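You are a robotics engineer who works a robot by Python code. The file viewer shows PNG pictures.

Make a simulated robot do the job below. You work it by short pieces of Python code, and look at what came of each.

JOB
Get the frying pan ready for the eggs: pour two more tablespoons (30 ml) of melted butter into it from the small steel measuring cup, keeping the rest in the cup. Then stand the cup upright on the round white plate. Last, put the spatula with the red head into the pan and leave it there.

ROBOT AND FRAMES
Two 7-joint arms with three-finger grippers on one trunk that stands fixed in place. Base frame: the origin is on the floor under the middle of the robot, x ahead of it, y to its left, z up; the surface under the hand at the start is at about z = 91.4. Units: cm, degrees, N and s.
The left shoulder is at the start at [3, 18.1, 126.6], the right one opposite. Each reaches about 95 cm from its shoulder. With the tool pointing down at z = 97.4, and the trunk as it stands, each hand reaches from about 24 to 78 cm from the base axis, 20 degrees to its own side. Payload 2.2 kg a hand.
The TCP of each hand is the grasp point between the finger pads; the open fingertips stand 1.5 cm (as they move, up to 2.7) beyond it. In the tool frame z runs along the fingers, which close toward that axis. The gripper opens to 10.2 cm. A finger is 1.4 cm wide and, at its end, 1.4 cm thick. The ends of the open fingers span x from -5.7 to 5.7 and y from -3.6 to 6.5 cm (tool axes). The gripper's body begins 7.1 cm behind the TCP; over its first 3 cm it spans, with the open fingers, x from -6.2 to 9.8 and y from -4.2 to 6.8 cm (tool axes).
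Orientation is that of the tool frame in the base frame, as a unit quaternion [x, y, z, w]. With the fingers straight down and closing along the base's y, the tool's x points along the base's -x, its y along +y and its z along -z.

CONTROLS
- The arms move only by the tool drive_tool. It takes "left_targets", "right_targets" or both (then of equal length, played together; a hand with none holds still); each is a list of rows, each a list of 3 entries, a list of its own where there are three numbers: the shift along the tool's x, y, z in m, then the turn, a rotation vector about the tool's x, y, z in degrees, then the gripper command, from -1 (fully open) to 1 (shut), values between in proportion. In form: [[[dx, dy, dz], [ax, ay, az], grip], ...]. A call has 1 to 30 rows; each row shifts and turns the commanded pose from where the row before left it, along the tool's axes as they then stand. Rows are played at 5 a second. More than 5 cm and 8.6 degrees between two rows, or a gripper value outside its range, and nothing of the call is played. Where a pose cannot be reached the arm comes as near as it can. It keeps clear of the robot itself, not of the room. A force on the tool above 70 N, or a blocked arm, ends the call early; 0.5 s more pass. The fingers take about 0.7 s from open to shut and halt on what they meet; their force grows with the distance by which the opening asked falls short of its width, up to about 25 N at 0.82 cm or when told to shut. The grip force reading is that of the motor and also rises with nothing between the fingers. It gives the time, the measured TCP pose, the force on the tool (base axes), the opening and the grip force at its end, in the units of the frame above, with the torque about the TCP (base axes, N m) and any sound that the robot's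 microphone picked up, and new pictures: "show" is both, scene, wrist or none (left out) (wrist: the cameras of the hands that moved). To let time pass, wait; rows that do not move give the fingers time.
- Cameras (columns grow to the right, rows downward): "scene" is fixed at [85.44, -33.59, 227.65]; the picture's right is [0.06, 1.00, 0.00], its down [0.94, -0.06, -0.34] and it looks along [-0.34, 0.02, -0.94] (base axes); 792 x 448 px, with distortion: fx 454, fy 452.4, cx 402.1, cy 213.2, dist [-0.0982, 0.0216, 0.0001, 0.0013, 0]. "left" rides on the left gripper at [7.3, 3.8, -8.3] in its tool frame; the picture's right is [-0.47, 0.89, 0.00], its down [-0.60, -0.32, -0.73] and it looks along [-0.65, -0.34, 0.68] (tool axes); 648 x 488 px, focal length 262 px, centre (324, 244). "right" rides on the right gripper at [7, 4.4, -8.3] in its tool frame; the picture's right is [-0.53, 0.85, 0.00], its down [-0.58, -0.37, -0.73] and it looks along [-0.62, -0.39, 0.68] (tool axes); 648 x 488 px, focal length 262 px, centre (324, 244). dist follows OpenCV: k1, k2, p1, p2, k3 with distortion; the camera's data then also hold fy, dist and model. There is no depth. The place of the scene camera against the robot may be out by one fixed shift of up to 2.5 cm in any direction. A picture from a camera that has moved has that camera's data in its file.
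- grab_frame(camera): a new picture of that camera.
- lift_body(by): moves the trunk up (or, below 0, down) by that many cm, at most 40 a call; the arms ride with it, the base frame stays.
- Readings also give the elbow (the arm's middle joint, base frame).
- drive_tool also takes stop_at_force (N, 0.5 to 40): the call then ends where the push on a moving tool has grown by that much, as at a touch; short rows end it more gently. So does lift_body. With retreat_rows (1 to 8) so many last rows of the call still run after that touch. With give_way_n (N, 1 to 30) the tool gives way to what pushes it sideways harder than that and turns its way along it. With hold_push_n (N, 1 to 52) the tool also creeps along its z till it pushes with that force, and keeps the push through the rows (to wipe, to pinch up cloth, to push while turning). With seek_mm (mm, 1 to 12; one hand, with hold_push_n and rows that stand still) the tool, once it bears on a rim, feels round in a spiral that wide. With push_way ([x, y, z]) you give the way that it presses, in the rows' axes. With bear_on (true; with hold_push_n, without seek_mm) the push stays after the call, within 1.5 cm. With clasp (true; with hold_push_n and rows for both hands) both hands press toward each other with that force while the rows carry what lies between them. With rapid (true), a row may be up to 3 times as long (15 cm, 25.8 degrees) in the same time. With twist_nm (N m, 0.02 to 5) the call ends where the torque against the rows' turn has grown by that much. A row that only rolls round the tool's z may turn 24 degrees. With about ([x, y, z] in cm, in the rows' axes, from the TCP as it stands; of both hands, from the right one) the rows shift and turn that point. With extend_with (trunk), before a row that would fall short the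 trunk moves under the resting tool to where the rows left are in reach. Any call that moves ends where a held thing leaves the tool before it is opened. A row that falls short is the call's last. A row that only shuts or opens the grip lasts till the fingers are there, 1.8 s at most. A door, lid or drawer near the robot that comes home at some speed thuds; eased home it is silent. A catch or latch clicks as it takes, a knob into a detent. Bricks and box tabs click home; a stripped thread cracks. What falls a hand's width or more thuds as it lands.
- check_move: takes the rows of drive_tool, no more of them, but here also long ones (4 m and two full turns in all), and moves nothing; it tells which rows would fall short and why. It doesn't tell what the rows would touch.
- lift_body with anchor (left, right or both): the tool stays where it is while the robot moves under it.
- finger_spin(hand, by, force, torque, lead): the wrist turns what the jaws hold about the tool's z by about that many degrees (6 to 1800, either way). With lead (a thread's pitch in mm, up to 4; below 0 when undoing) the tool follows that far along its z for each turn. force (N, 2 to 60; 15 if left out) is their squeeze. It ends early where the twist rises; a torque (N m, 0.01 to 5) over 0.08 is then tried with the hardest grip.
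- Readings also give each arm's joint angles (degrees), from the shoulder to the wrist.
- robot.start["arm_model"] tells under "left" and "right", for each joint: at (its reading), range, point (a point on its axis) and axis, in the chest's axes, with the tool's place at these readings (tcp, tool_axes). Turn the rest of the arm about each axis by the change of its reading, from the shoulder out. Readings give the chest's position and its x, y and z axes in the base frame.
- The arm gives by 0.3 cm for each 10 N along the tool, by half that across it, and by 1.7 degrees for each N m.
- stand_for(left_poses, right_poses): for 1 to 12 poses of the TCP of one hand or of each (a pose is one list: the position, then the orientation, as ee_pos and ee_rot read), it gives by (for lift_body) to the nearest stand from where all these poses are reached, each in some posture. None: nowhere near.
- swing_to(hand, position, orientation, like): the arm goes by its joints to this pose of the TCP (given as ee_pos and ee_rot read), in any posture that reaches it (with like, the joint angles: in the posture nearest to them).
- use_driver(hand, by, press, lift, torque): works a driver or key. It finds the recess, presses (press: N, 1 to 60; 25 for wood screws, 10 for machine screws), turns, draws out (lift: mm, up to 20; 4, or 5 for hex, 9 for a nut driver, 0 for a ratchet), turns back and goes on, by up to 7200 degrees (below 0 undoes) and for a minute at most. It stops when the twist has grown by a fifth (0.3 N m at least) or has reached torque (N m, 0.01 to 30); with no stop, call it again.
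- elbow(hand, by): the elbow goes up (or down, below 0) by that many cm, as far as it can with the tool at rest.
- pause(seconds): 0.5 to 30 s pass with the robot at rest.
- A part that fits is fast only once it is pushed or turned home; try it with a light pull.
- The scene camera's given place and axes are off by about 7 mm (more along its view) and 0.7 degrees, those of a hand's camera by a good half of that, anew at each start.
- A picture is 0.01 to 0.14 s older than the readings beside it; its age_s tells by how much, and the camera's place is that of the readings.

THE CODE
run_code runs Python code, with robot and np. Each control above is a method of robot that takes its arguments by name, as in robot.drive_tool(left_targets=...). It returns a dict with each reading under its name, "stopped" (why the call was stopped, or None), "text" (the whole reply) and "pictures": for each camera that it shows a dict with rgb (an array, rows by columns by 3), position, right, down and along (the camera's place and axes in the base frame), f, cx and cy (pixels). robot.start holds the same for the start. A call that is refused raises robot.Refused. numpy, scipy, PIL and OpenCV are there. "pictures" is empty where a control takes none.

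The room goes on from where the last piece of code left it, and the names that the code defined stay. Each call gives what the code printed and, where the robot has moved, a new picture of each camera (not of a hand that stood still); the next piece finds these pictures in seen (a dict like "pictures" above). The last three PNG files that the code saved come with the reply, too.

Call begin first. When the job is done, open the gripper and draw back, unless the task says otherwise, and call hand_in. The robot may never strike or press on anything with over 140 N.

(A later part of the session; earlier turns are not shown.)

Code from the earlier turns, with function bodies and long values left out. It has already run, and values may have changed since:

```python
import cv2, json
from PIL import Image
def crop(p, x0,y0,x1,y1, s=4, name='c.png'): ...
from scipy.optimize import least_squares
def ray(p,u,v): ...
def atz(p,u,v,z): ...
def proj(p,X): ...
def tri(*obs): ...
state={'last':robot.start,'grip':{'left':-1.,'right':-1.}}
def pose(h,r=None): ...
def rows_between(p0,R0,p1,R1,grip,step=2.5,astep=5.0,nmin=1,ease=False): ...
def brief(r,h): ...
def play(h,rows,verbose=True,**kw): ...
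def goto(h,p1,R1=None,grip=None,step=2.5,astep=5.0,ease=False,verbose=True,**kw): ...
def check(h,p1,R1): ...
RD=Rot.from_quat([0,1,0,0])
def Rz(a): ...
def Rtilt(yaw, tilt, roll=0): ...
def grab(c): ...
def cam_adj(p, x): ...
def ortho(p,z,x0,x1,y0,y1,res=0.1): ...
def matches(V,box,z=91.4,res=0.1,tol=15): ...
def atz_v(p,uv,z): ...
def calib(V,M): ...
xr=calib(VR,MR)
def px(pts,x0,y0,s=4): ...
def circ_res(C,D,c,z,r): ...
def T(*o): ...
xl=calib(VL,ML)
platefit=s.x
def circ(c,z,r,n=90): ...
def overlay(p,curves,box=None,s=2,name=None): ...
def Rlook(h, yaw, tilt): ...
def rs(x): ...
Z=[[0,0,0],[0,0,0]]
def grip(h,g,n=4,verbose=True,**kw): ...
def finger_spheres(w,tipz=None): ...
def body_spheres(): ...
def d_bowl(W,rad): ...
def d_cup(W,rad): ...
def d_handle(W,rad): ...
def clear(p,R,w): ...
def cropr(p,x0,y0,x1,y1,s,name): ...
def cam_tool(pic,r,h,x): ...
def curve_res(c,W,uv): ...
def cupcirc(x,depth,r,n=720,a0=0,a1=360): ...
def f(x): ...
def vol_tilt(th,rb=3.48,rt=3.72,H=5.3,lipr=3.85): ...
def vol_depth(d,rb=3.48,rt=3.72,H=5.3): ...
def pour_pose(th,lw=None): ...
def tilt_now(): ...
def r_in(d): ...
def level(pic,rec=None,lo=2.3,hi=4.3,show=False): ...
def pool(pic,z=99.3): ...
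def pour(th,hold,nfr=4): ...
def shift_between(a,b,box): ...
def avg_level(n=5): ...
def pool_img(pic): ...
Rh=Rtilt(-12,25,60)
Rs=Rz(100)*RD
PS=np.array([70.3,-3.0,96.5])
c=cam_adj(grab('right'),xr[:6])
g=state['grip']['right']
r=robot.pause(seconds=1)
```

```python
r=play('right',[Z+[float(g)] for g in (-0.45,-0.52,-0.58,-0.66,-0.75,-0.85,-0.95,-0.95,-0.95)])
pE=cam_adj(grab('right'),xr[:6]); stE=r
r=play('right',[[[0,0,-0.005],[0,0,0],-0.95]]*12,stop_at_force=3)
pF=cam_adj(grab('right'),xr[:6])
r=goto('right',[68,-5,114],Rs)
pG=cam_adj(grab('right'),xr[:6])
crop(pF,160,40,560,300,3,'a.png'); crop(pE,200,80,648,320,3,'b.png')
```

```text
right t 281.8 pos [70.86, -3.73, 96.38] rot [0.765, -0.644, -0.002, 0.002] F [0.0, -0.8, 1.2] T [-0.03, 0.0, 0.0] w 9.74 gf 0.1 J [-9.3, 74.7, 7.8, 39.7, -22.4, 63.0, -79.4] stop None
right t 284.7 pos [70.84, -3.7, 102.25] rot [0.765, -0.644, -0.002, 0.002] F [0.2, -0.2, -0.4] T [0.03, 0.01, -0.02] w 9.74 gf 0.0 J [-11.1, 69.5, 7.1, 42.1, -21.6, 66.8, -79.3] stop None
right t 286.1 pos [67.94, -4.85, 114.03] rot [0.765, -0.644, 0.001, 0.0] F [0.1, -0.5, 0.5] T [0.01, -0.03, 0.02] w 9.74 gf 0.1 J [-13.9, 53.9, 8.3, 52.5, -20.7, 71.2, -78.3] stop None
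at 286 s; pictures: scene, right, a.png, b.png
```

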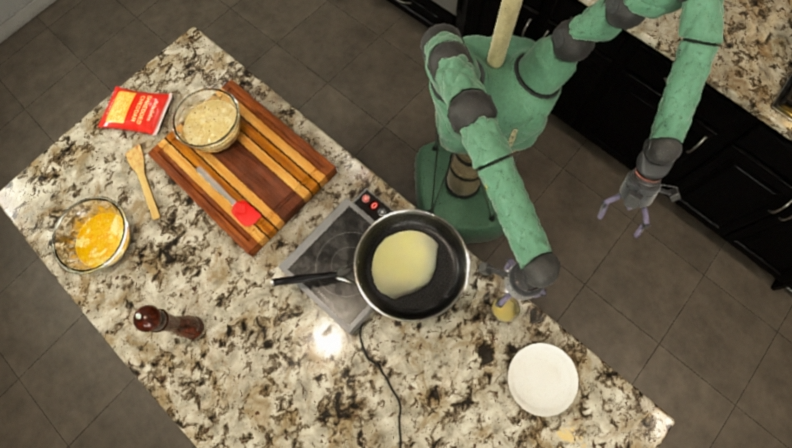

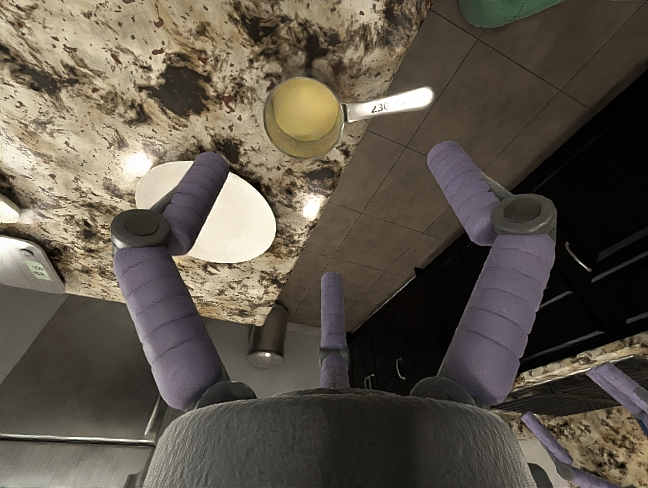

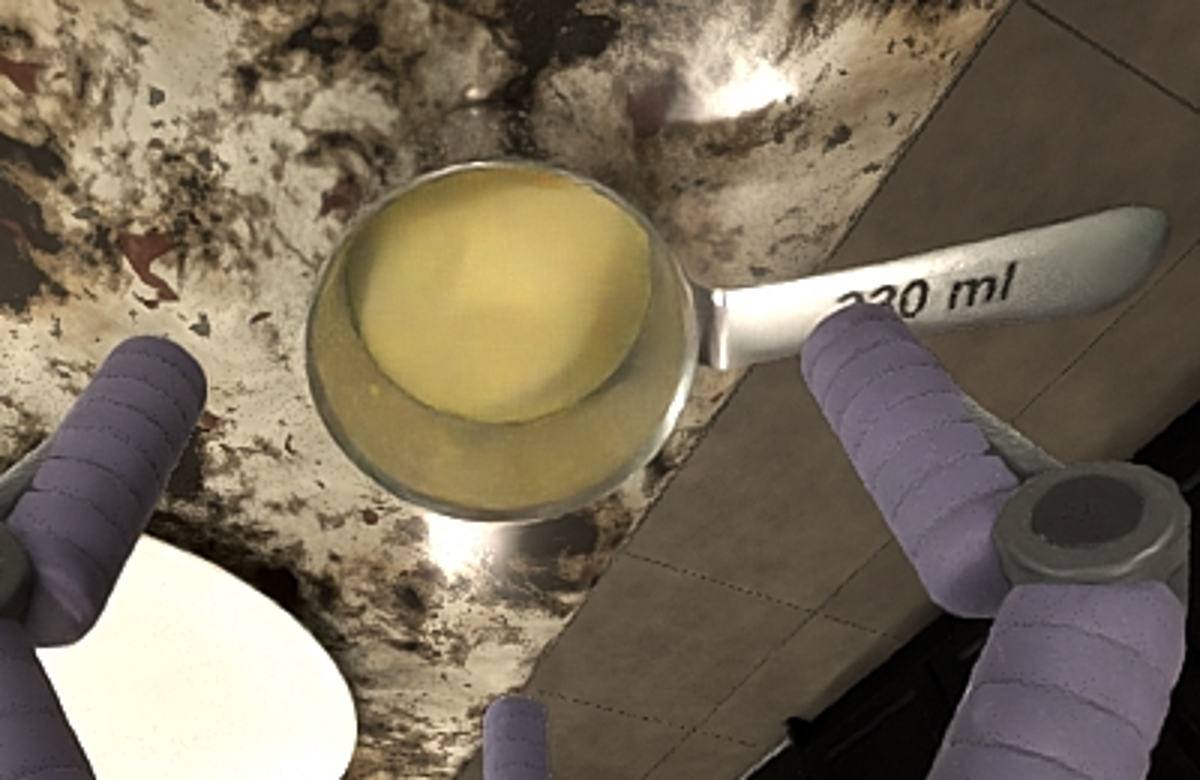

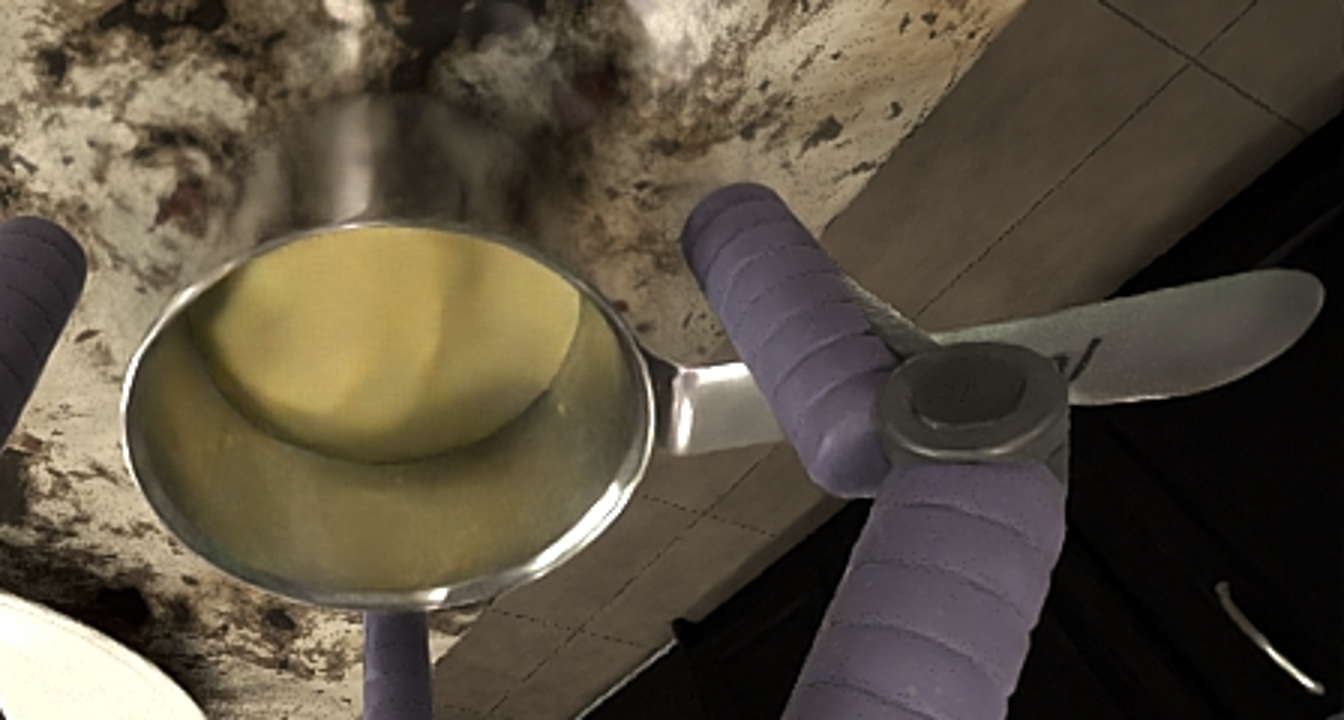

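```python
CE=[pE,pF,pG]
rimE={0:px([(119,420),(160,318),(270,243),(380,222),(500,237),(600,297),(655,410),(610,530),(450,605),(280,598),(160,520)],200,80,3),
1:px([(305,350),(345,240),(420,178),(500,160),(600,185),(675,258),(699,340),(650,462),(510,523),(400,500),(330,430)],160,40,3)}
s=least_squares(lambda x:circ_res(CE,rimE,x[:2],x[2],3.96),[70.8,-3.7,96.6]); print(s.x,np.std(s.fun)); cupE=s.x
tipE=tri((pE,*px([(1322,290)],200,80,3)[0]),(pF,*px([(1168,228)],160,40,3)[0]),(pG,433.5,93)); print(tipE)
print(tri((pE,*px([(684,368)],200,80,3)[0]),(pF,*px([(718,289)],160,40,3)[0])),tri((pE,*px([(680,454)],200,80,3)[0]),(pF,*px([(720,369)],160,40,3)[0])))
zH=96.4
e1=atz_v(pF,px([(740,286),(850,266),(1000,233),(1110,208)],160,40,3),zH); e2=atz_v(pF,px([(740,366),(930,332),(1000,323),(1070,316)],160,40,3),zH)
d=tipE[0][:2]-cupE[:2]; hE=np.degrees(np.arctan2(d[1],d[0])); aE=d/np.linalg.norm(d); nE=np.array([aE[1],-aE[0]])
print(hE,np.linalg.norm(d)); 
for e in (e1,e2): print(np.stack([(e[:,:2]-cupE[:2])@aE,(e[:,:2]-cupE[:2])@nE],1).tolist())
r=goto('right',[62,-20,116],Rz(100)*RD)
```

```text
[70.89 -3.62 96.45] 0.6939719473616048
(array([58.69, -1.52, 96.14]), [0.11, 0.05, 0.13])
(array([66.48, -3.7 , 96.36]), [0.0, 0.0]) (array([66.74, -2.05, 96.4 ]), [0.02, 0.02])
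170.2030076273672 12.380528059237772
[[4.724001592598394, -0.8072190776583843], [6.692346946373146, -0.7410040428613507], [9.243084216710804, -0.7612199933372622], [11.018466237024521, -0.7898477480625141]]
[[4.733558941944994, 0.8718544285962913], [8.357698649876566, 0.9512210588495617], [9.652620778331494, 1.0564403026025186], [10.938777436846598, 1.2038352004952513]]
right t 288.4 pos [61.98, -20.11, 116.04] rot [0.768, -0.64, 0.001, -0.002] F [-0.4, -0.3, -0.6] T [0.0, -0.01, 0.01] w 9.74 gf 0.0 J [-2.4, 32.9, 13.8, 72.1, -22.5, 63.6, -87.5] stop None
at 288 s; pictures: scene, right
```

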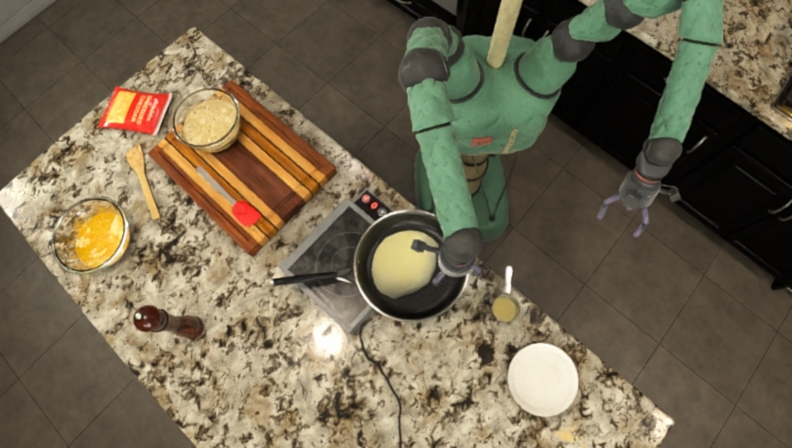

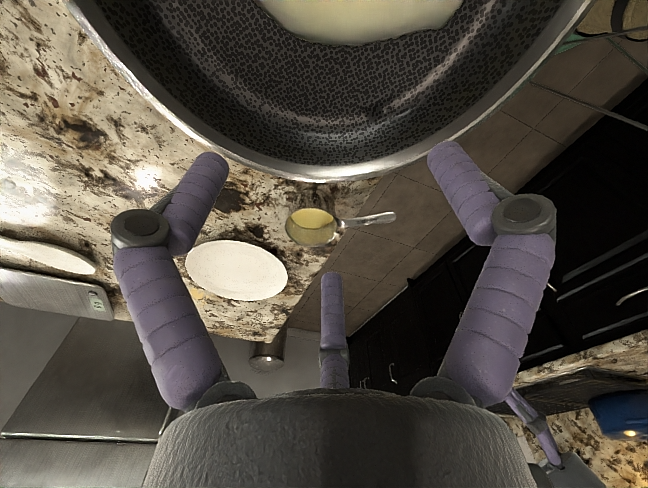

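```python
yawH=-10.4; uH=np.array([np.cos(np.radians(yawH)),np.sin(np.radians(yawH)),0]); lH=np.array([-uH[1],uH[0],0])
Rh=Rtilt(yawH,25,60); zt=Rh.apply([0,0,1])
G=np.array([*cupE[:2],96.3])-8.3*uH
PG=G-0.9*zt+0.6*lH; print(PG)
for a in (90,210,330): print(a,Rh.apply([np.cos(np.radians(a)),np.sin(np.radians(a)),0])@np.stack([uH,lH,[0,0,1]],1))
print(check('left',PG,Rh))
r=goto('left',PG-14*zt,Rh,grip=-0.06)
r=goto('left',PG-5*zt,Rh,step=1)
def handle_outline(c0,u,z=96.3):
    l=np.array([-u[1],u[0],0]); o=[]
    for a in np.arange(4.5,12.1,0.3):
        for sg in (-1,1): o.append(np.array([c0[0],c0[1],z])-a*u+sg*(0.82+0.02*(a-4.5))*l)
    return np.array(o)
def foot(h,w,z):
    p,R=pose(h); o=[]; t=R.apply([0,0,1])
    for a in (90,210,330):
        for b in np.linspace(0,2*np.pi,16):
            q=p+R.apply([(w/2+0.7)*np.cos(np.radians(a))+0.7*np.cos(b),(w/2+0.7)*np.sin(np.radians(a))+0.7*np.sin(b),0]); o.append(q+t*(z-q[2])/t[2])
    return np.array(o)
c=cam_adj(grab('left'),xl[:6]); LH0=c
overlay(c,[circ(cupE,cupE[2],3.96),handle_outline(cupE,uH),foot('left',r['left_grip_width'],96.3)],(150,30,590,330),3,'a.png');
```

```text
[62.46 -1.47 97.12]
90 [0.78 0.5  0.37]
210 [-0. -1.  0.]
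330 [-0.78  0.5  -0.37]
every row is in reach
left t 291.4 pos [56.69, -0.24, 109.56] rot [0.563, 0.798, 0.089, 0.195] F [0.1, 0.6, 0.4] T [0.0, 0.01, -0.01] w 5.11 gf 0.1 J [-21.3, 28.6, 21.4, 98.5, -61.5, 25.2, 1.9] stop None
left t 293.7 pos [60.5, -1.3, 101.83] rot [0.562, 0.798, 0.092, 0.198] F [0.4, -0.3, -0.7] T [0.02, -0.03, 0.01] w 5.11 gf 0.0 J [-17.7, 38.6, 26.4, 87.0, -71.3, 22.0, 9.0] stop None
at 294 s; pictures: scene, left, a.png
```

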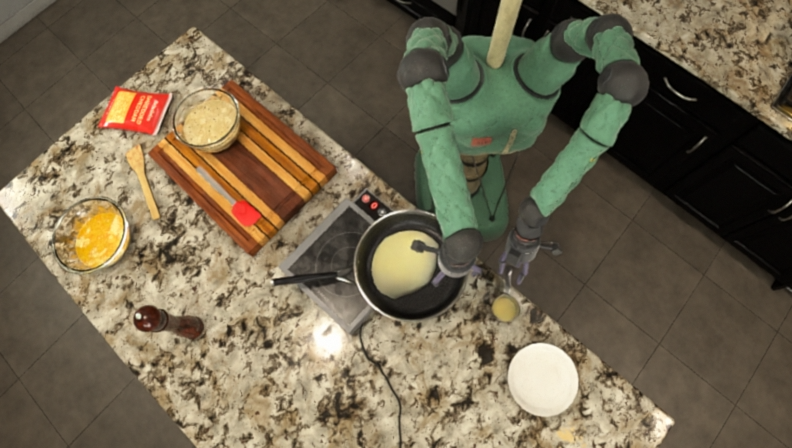

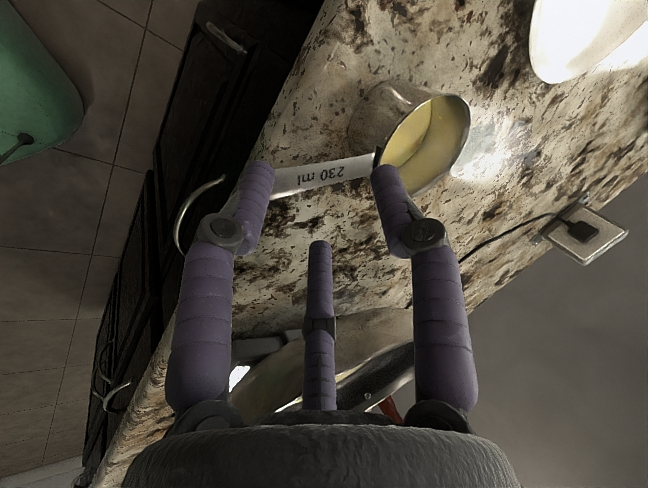

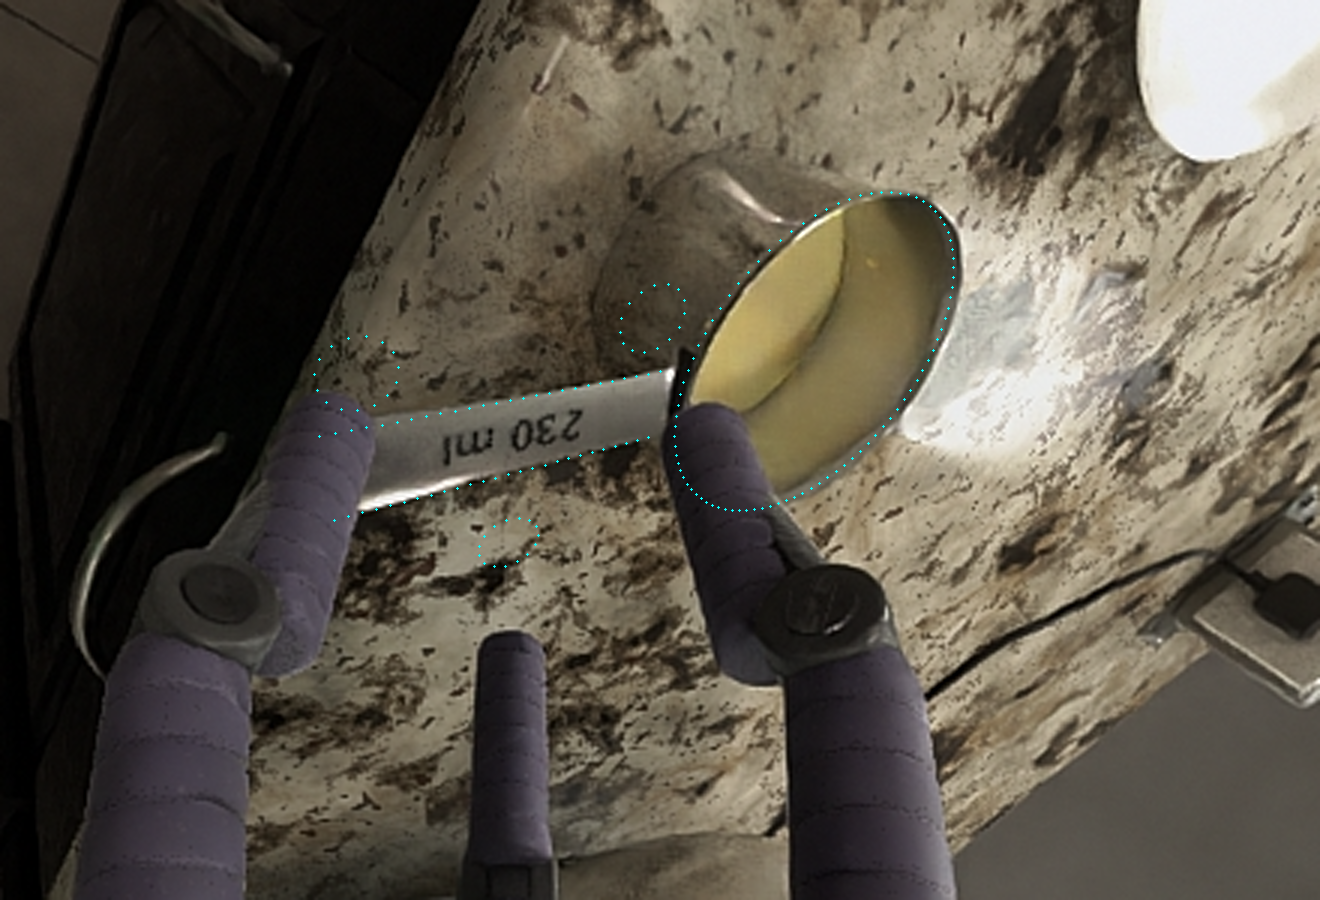

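```python
r=goto('left',PG+0.1*lH,Rh,step=0.3,stop_at_force=2.5)
a=grab('left')
if not r['stopped']:
    r=play('left',[Z+[float(g)] for g in (0.05,0.15,0.25,0.32,0.38,0.44,0.5,0.56,0.62,0.7,0.8,0.9,1,1,1)])
b=grab('left'); stH=r; LH1=b
crop(a,150,30,590,330,3,'a.png');crop(b,150,30,590,330,3,'b.png')
```

```text
left t 297.8 pos [62.44, -1.35, 97.28] rot [0.562, 0.798, 0.092, 0.198] F [0.0, -0.9, -0.2] T [-0.02, 0.01, -0.01] w 5.11 gf 0.0 J [-15.5, 44.8, 27.9, 80.2, -74.8, 20.8, 10.6] stop None
left t 303.3 pos [62.44, -1.36, 97.27] rot [0.564, 0.797, 0.093, 0.197] F [0.1, -0.2, 1.4] T [-0.01, -0.11, 0.0] w 2.57 gf 24.2 J [-15.6, 44.8, 28.1, 80.0, -75.1, 20.9, 10.8] stop None
at 303 s; pictures: scene, left, a.png, b.png
```

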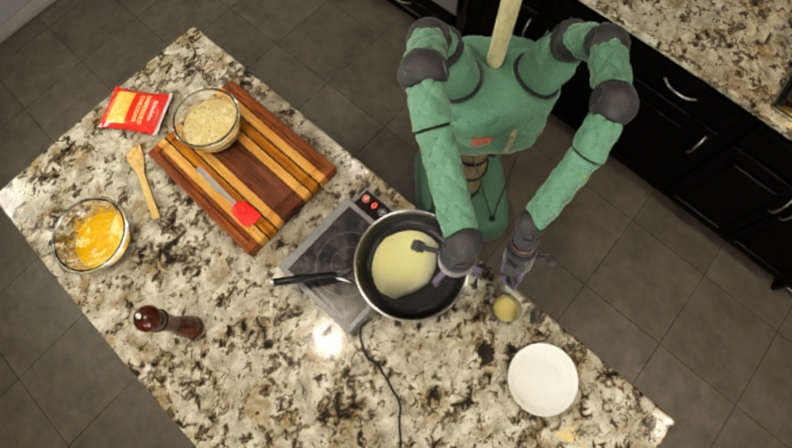

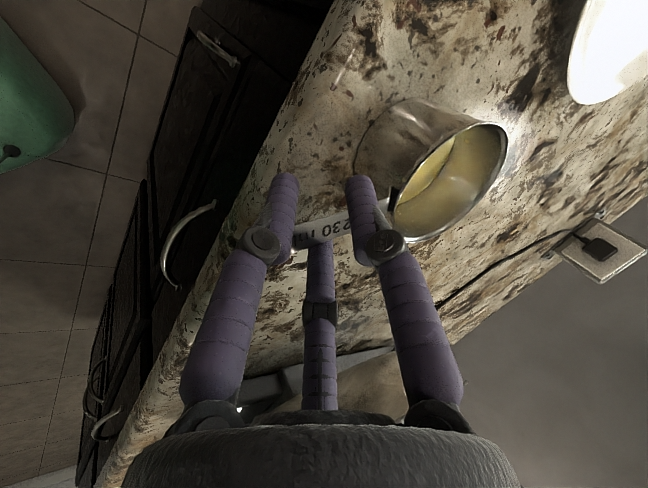

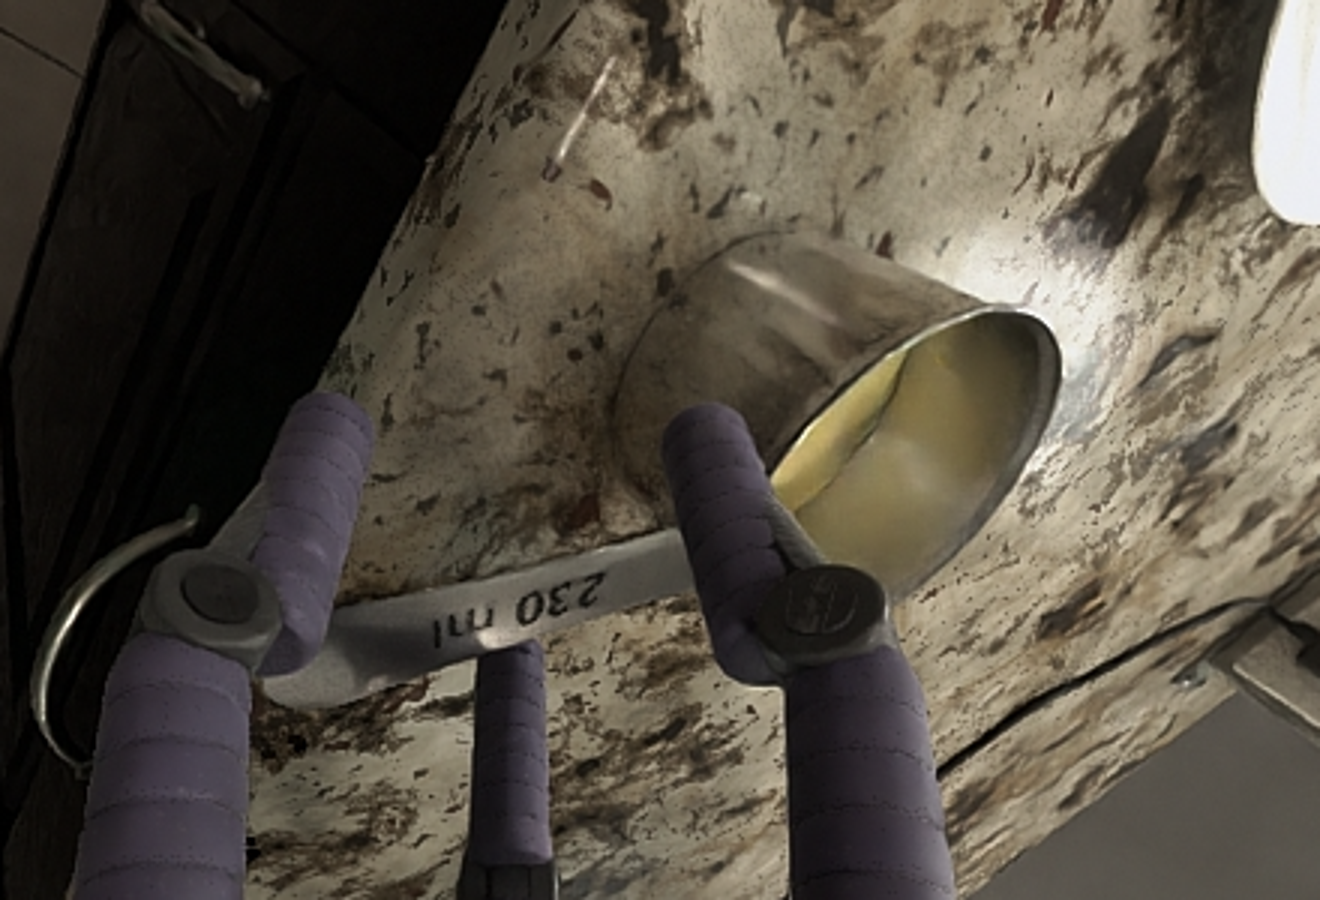

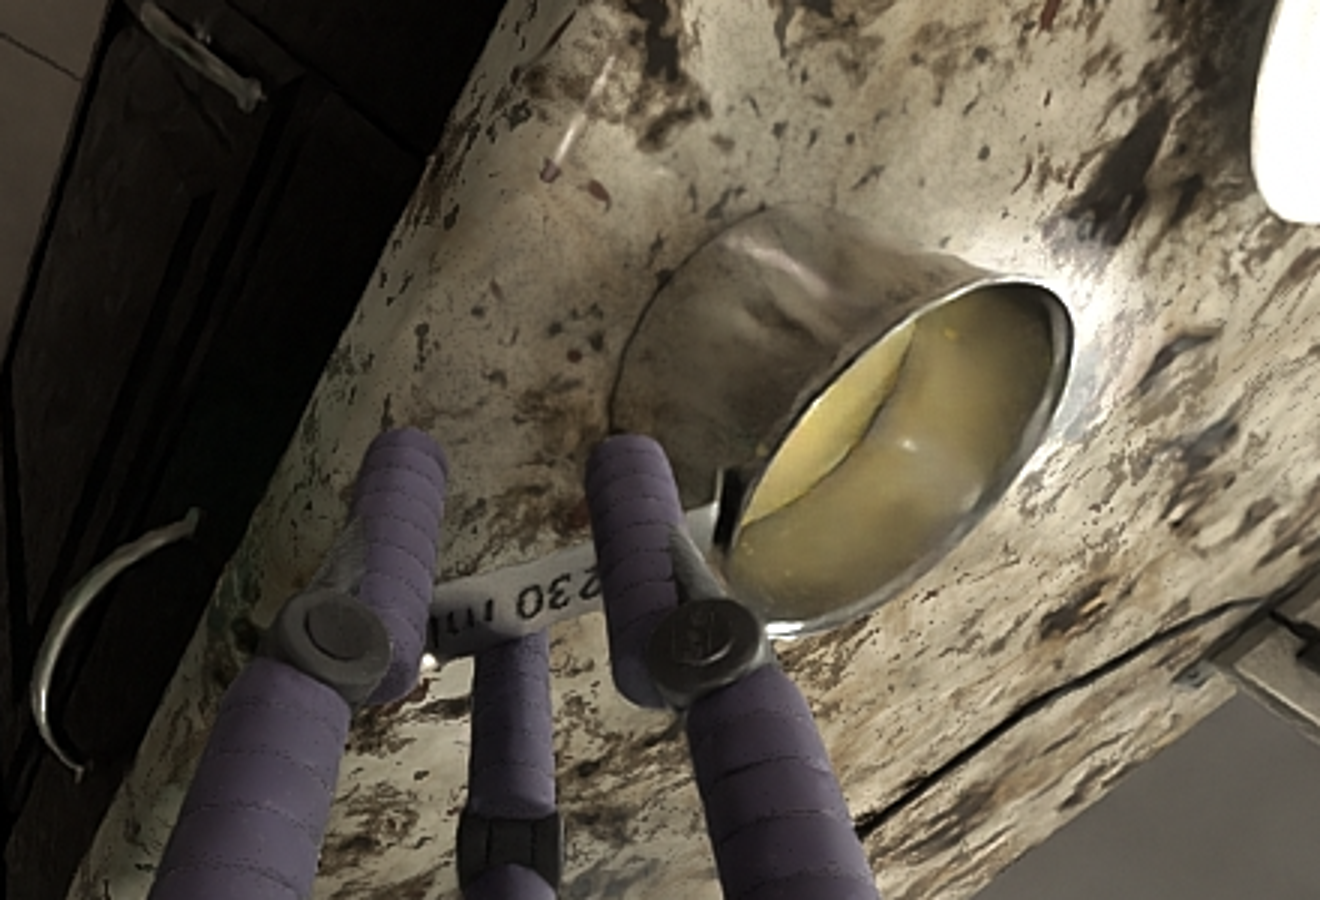

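```python
p,R=pose('left')
r=goto('left',p+[0,0,1.2],Rh,step=0.25,ease=True)
a=grab('left')
r=robot.pause(seconds=2); state['last']=r; print(r['left_mean force'],r['left_torque'],r['left_grip_width'])
b=grab('left'); LH2=b; stH2=r
A=np.hstack([x['rgb'][80:260,330:530] for x in (LH1,a,b)])
Image.fromarray(cv2.resize(A,None,fx=3,fy=3,interpolation=cv2.INTER_CUBIC)).save('a.png')
crop(b,150,30,590,330,3,'b.png')
cropr(grab('right'),220,160,460,320,4,'c.png')
```

```text
left t 305.5 pos [62.4, -1.39, 98.56] rot [0.563, 0.798, 0.089, 0.197] F [-1.0, -0.2, -1.1] T [0.0, 0.09, 0.02] w 2.57 gf 23.7 J [-15.8, 44.1, 26.6, 81.6, -72.2, 21.0, 8.3] stop None
[-0.12, 0.0, -1.03] [0.0, 0.08, 0.03] 2.57
at 308 s; pictures: scene, left, a.png, b.png, c.png
```

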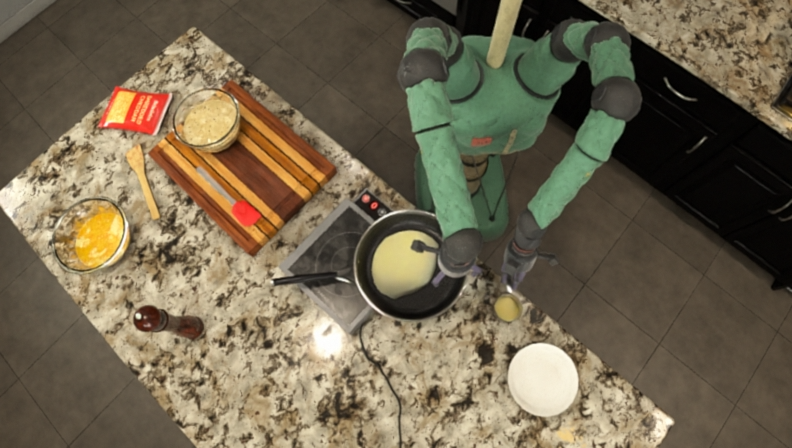

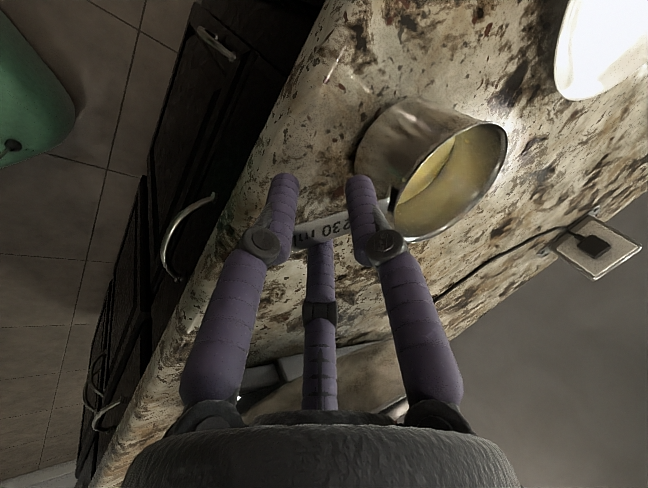

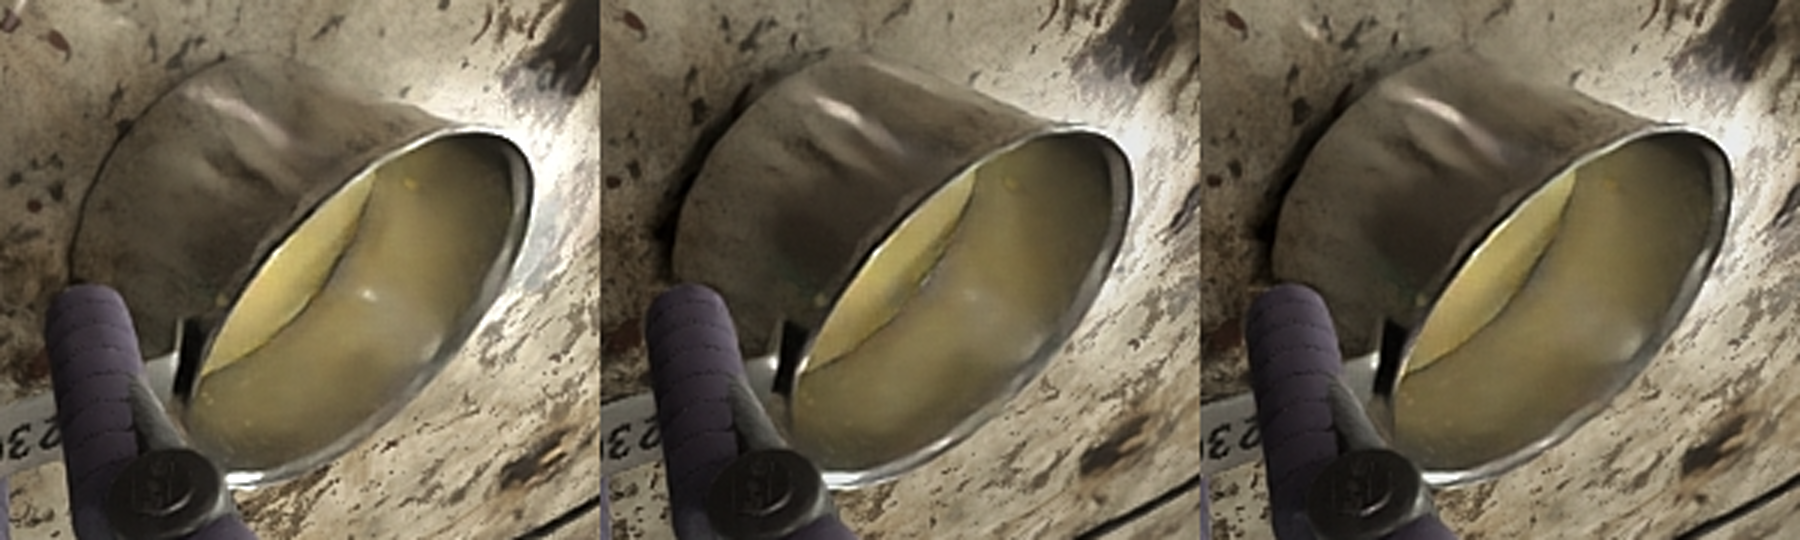

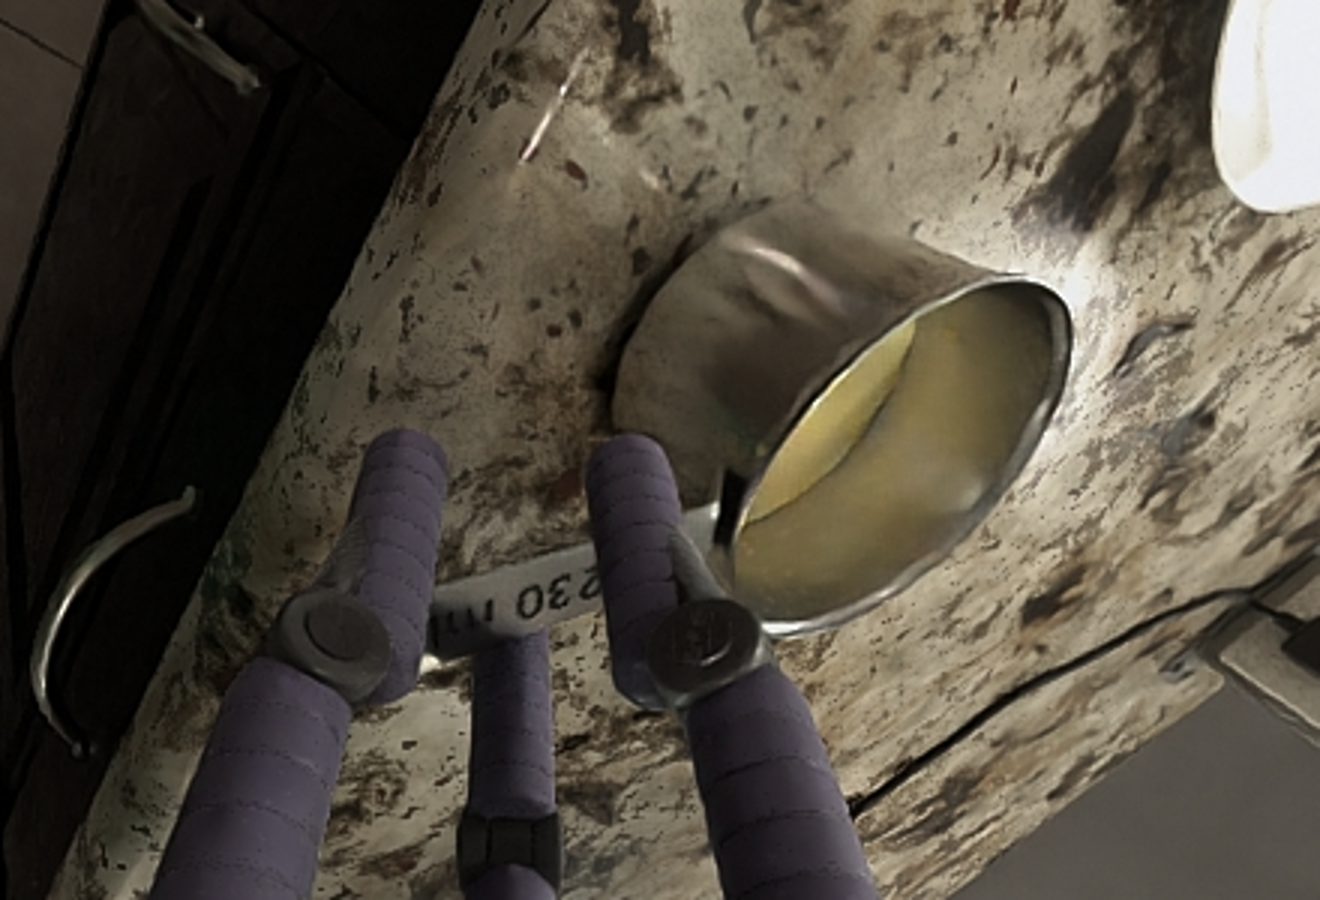

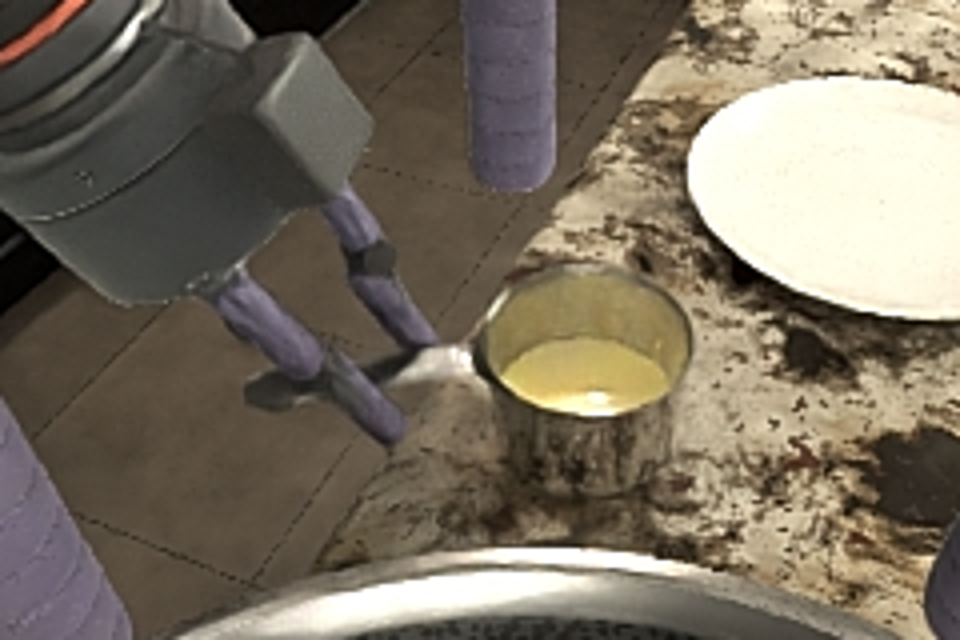

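```python
PT=np.array([81.8,7.0,101.8])
print(check('left',[*PT[:2],97.3],Rh))
r=goto('left',[63.5,-1.3,102],Rh,step=1,ease=True)
r=goto('left',PT,Rh,step=1.6,ease=True)
r=goto('left',[*PT[:2],99.8],Rh,step=0.4,stop_at_force=3)
b=grab('left'); c=cam_adj(b,xl[:6])
rimL={0:px([(733,575),(750,490),(830,385),(920,308),(1010,272),(1060,295),(1073,345),(1045,435),(970,540),(880,605),(790,636)],150,30,3)}
cH=cam_adj(LH2,xl[:6])
s=least_squares(lambda x:circ_res([cH],rimL,x[:2],x[2],3.96),[70.8,-3.5,97.6]); print(s.x,np.std(s.fun))
p,R=pose('left',stH2); cup_in_tool=R.inv().apply(s.x-p); p,R=pose('left'); cw=p+R.apply(cup_in_tool); print('cup now',cw)
overlay(c,[circ(platefit,platefit[2],platefit[3]),circ(cw,cw[2],3.96)],(150,0,648,330),3,'a.png');
crop(grab('scene'),480,300,620,440,7,'b.png')
```

```text
every row is in reach
left t 309.7 pos [63.51, -1.27, 101.86] rot [0.563, 0.798, 0.089, 0.197] F [0.2, -0.7, -1.2] T [0.01, 0.1, 0.03] w 2.57 gf 23.7 J [-16.7, 43.7, 21.2, 83.7, -63.5, 22.8, -0.2] stop None
left t 314.7 pos [81.95, 7.12, 101.91] rot [0.56, 0.799, 0.096, 0.196] F [0.7, -0.8, -0.8] T [-0.01, 0.09, 0.0] w 2.57 gf 23.6 J [-6.3, 75.4, -3.0, 46.5, -27.0, 39.9, -50.6] stop None
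left t 316.3 pos [81.61, 7.1, 99.62] rot [0.564, 0.798, 0.089, 0.195] F [-0.2, -0.2, -0.7] T [0.0, 0.1, 0.0] w 2.57 gf 23.5 J [-5.6, 77.1, -2.5, 45.6, -26.3, 38.9, -51.6] stop None
[70.91 -3.17 97.75] 1.0271138887741265
cup now [90.12  5.32 98.77]
at 316 s; pictures: scene, left, a.png, b.png
```

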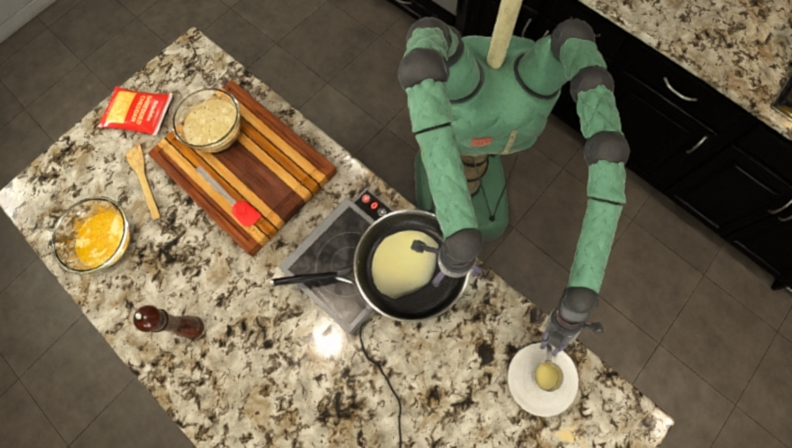

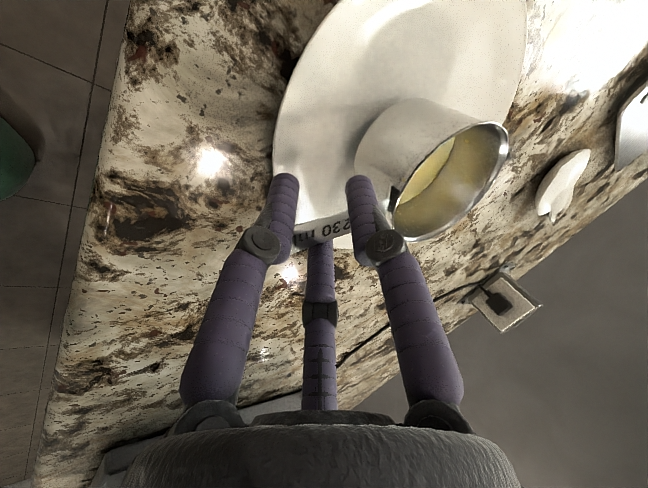

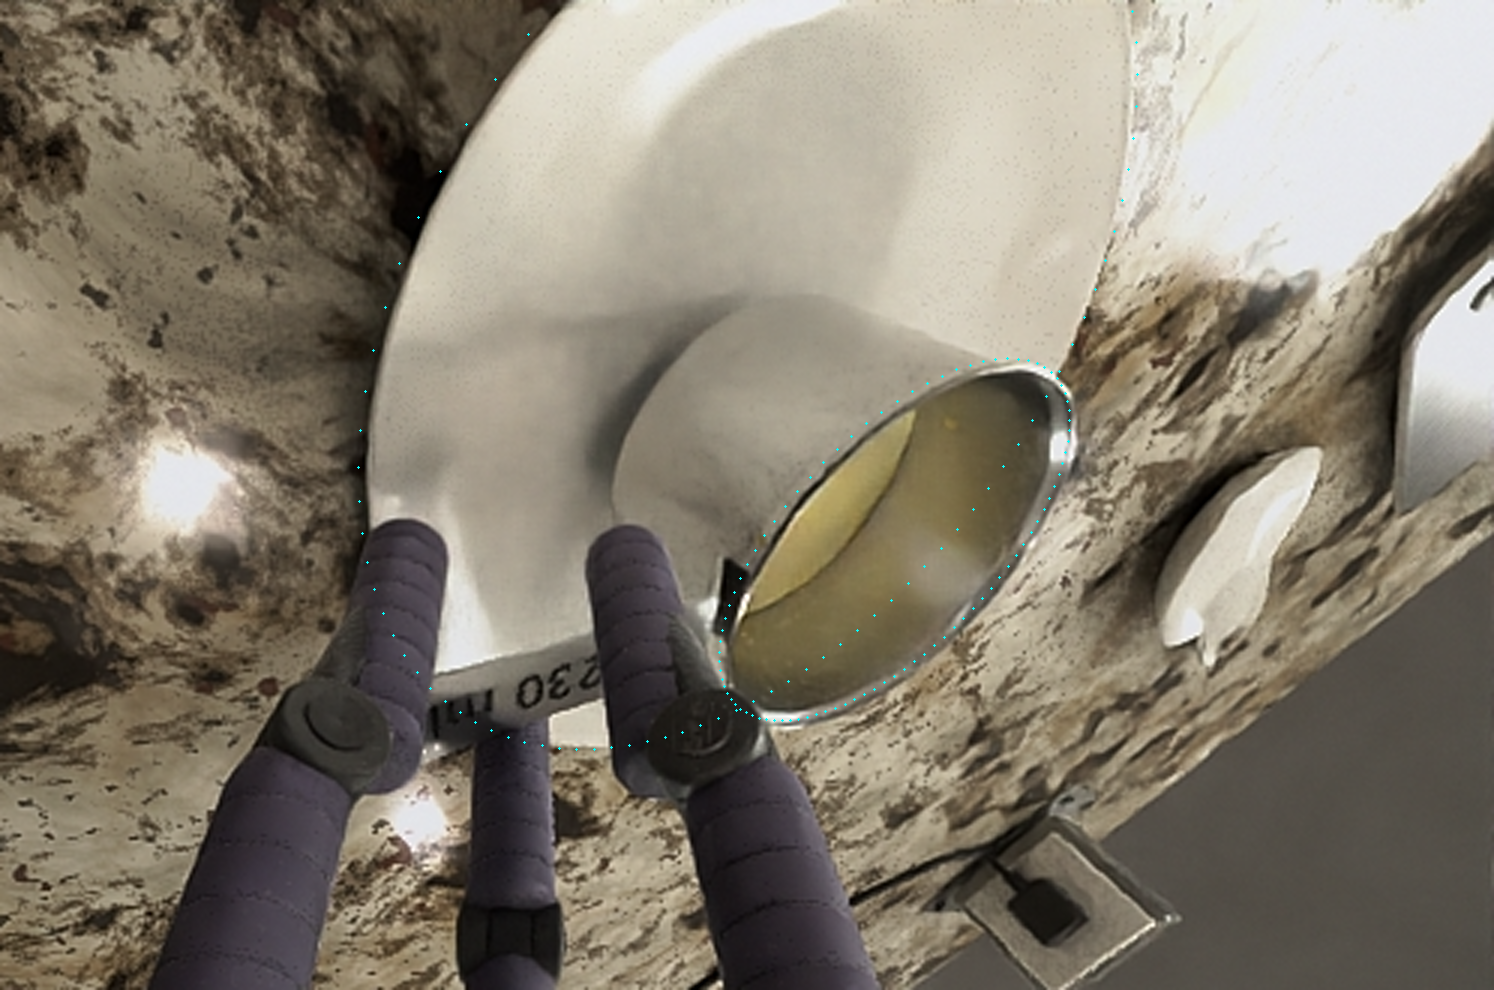

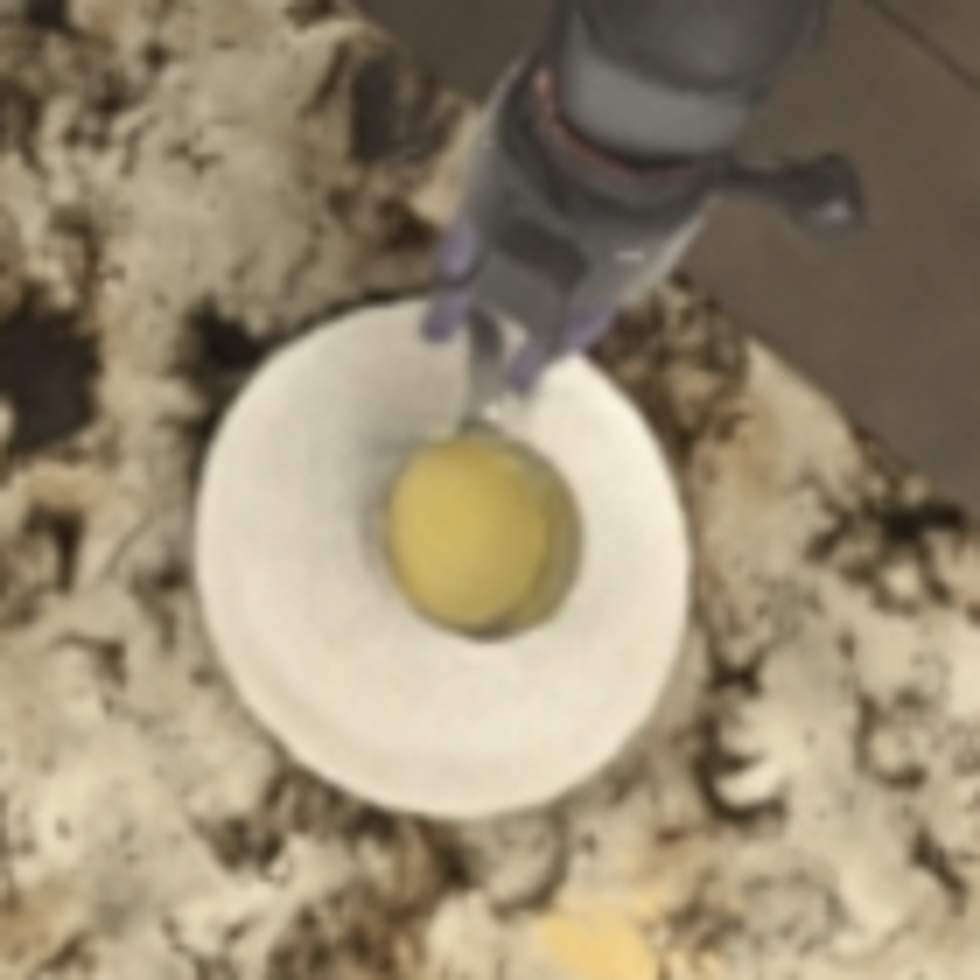

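```python
r=goto('left',[82.0,6.8,99.0],Rh,step=0.25)
p,R=pose('left'); dn=R.inv().apply([0,0,-0.001]).tolist()
r=play('left',[[dn,[0,0,0],1.0]]*17,stop_at_force=2.0)
r=robot.pause(seconds=1.5); state['last']=r; print(r['left_ee_pos'],r['left_mean force'],r['left_torque'])
b=grab('left'); crop(b,220,40,560,300,4,'a.png')
```

```text
left t 317.4 pos [82.08, 6.67, 99.25] rot [0.564, 0.798, 0.089, 0.195] F [-0.5, -0.3, -1.7] T [0.05, 0.1, 0.0] w 2.57 gf 23.8 J [-5.7, 79.4, -3.2, 43.0, -25.8, 39.7, -52.2] stop None
left t 320.7 pos [82.09, 6.61, 98.06] rot [0.562, 0.798, 0.091, 0.196] F [0.7, 0.4, 0.2] T [0.02, -0.07, 0.0] w 2.57 gf 23.8 J [-5.4, 80.2, -2.8, 42.6, -26.3, 38.7, -51.7] stop stopped in row 14 (left hand): the force on the tool changed by as much as was asked; the commanded pose now lies on the row's line, as far along as the tool got
[81.96, 6.68, 98.05] [0.44, -0.16, -0.02] [0.03, -0.06, -0.07]
at 322 s; pictures: scene, left, a.png
```

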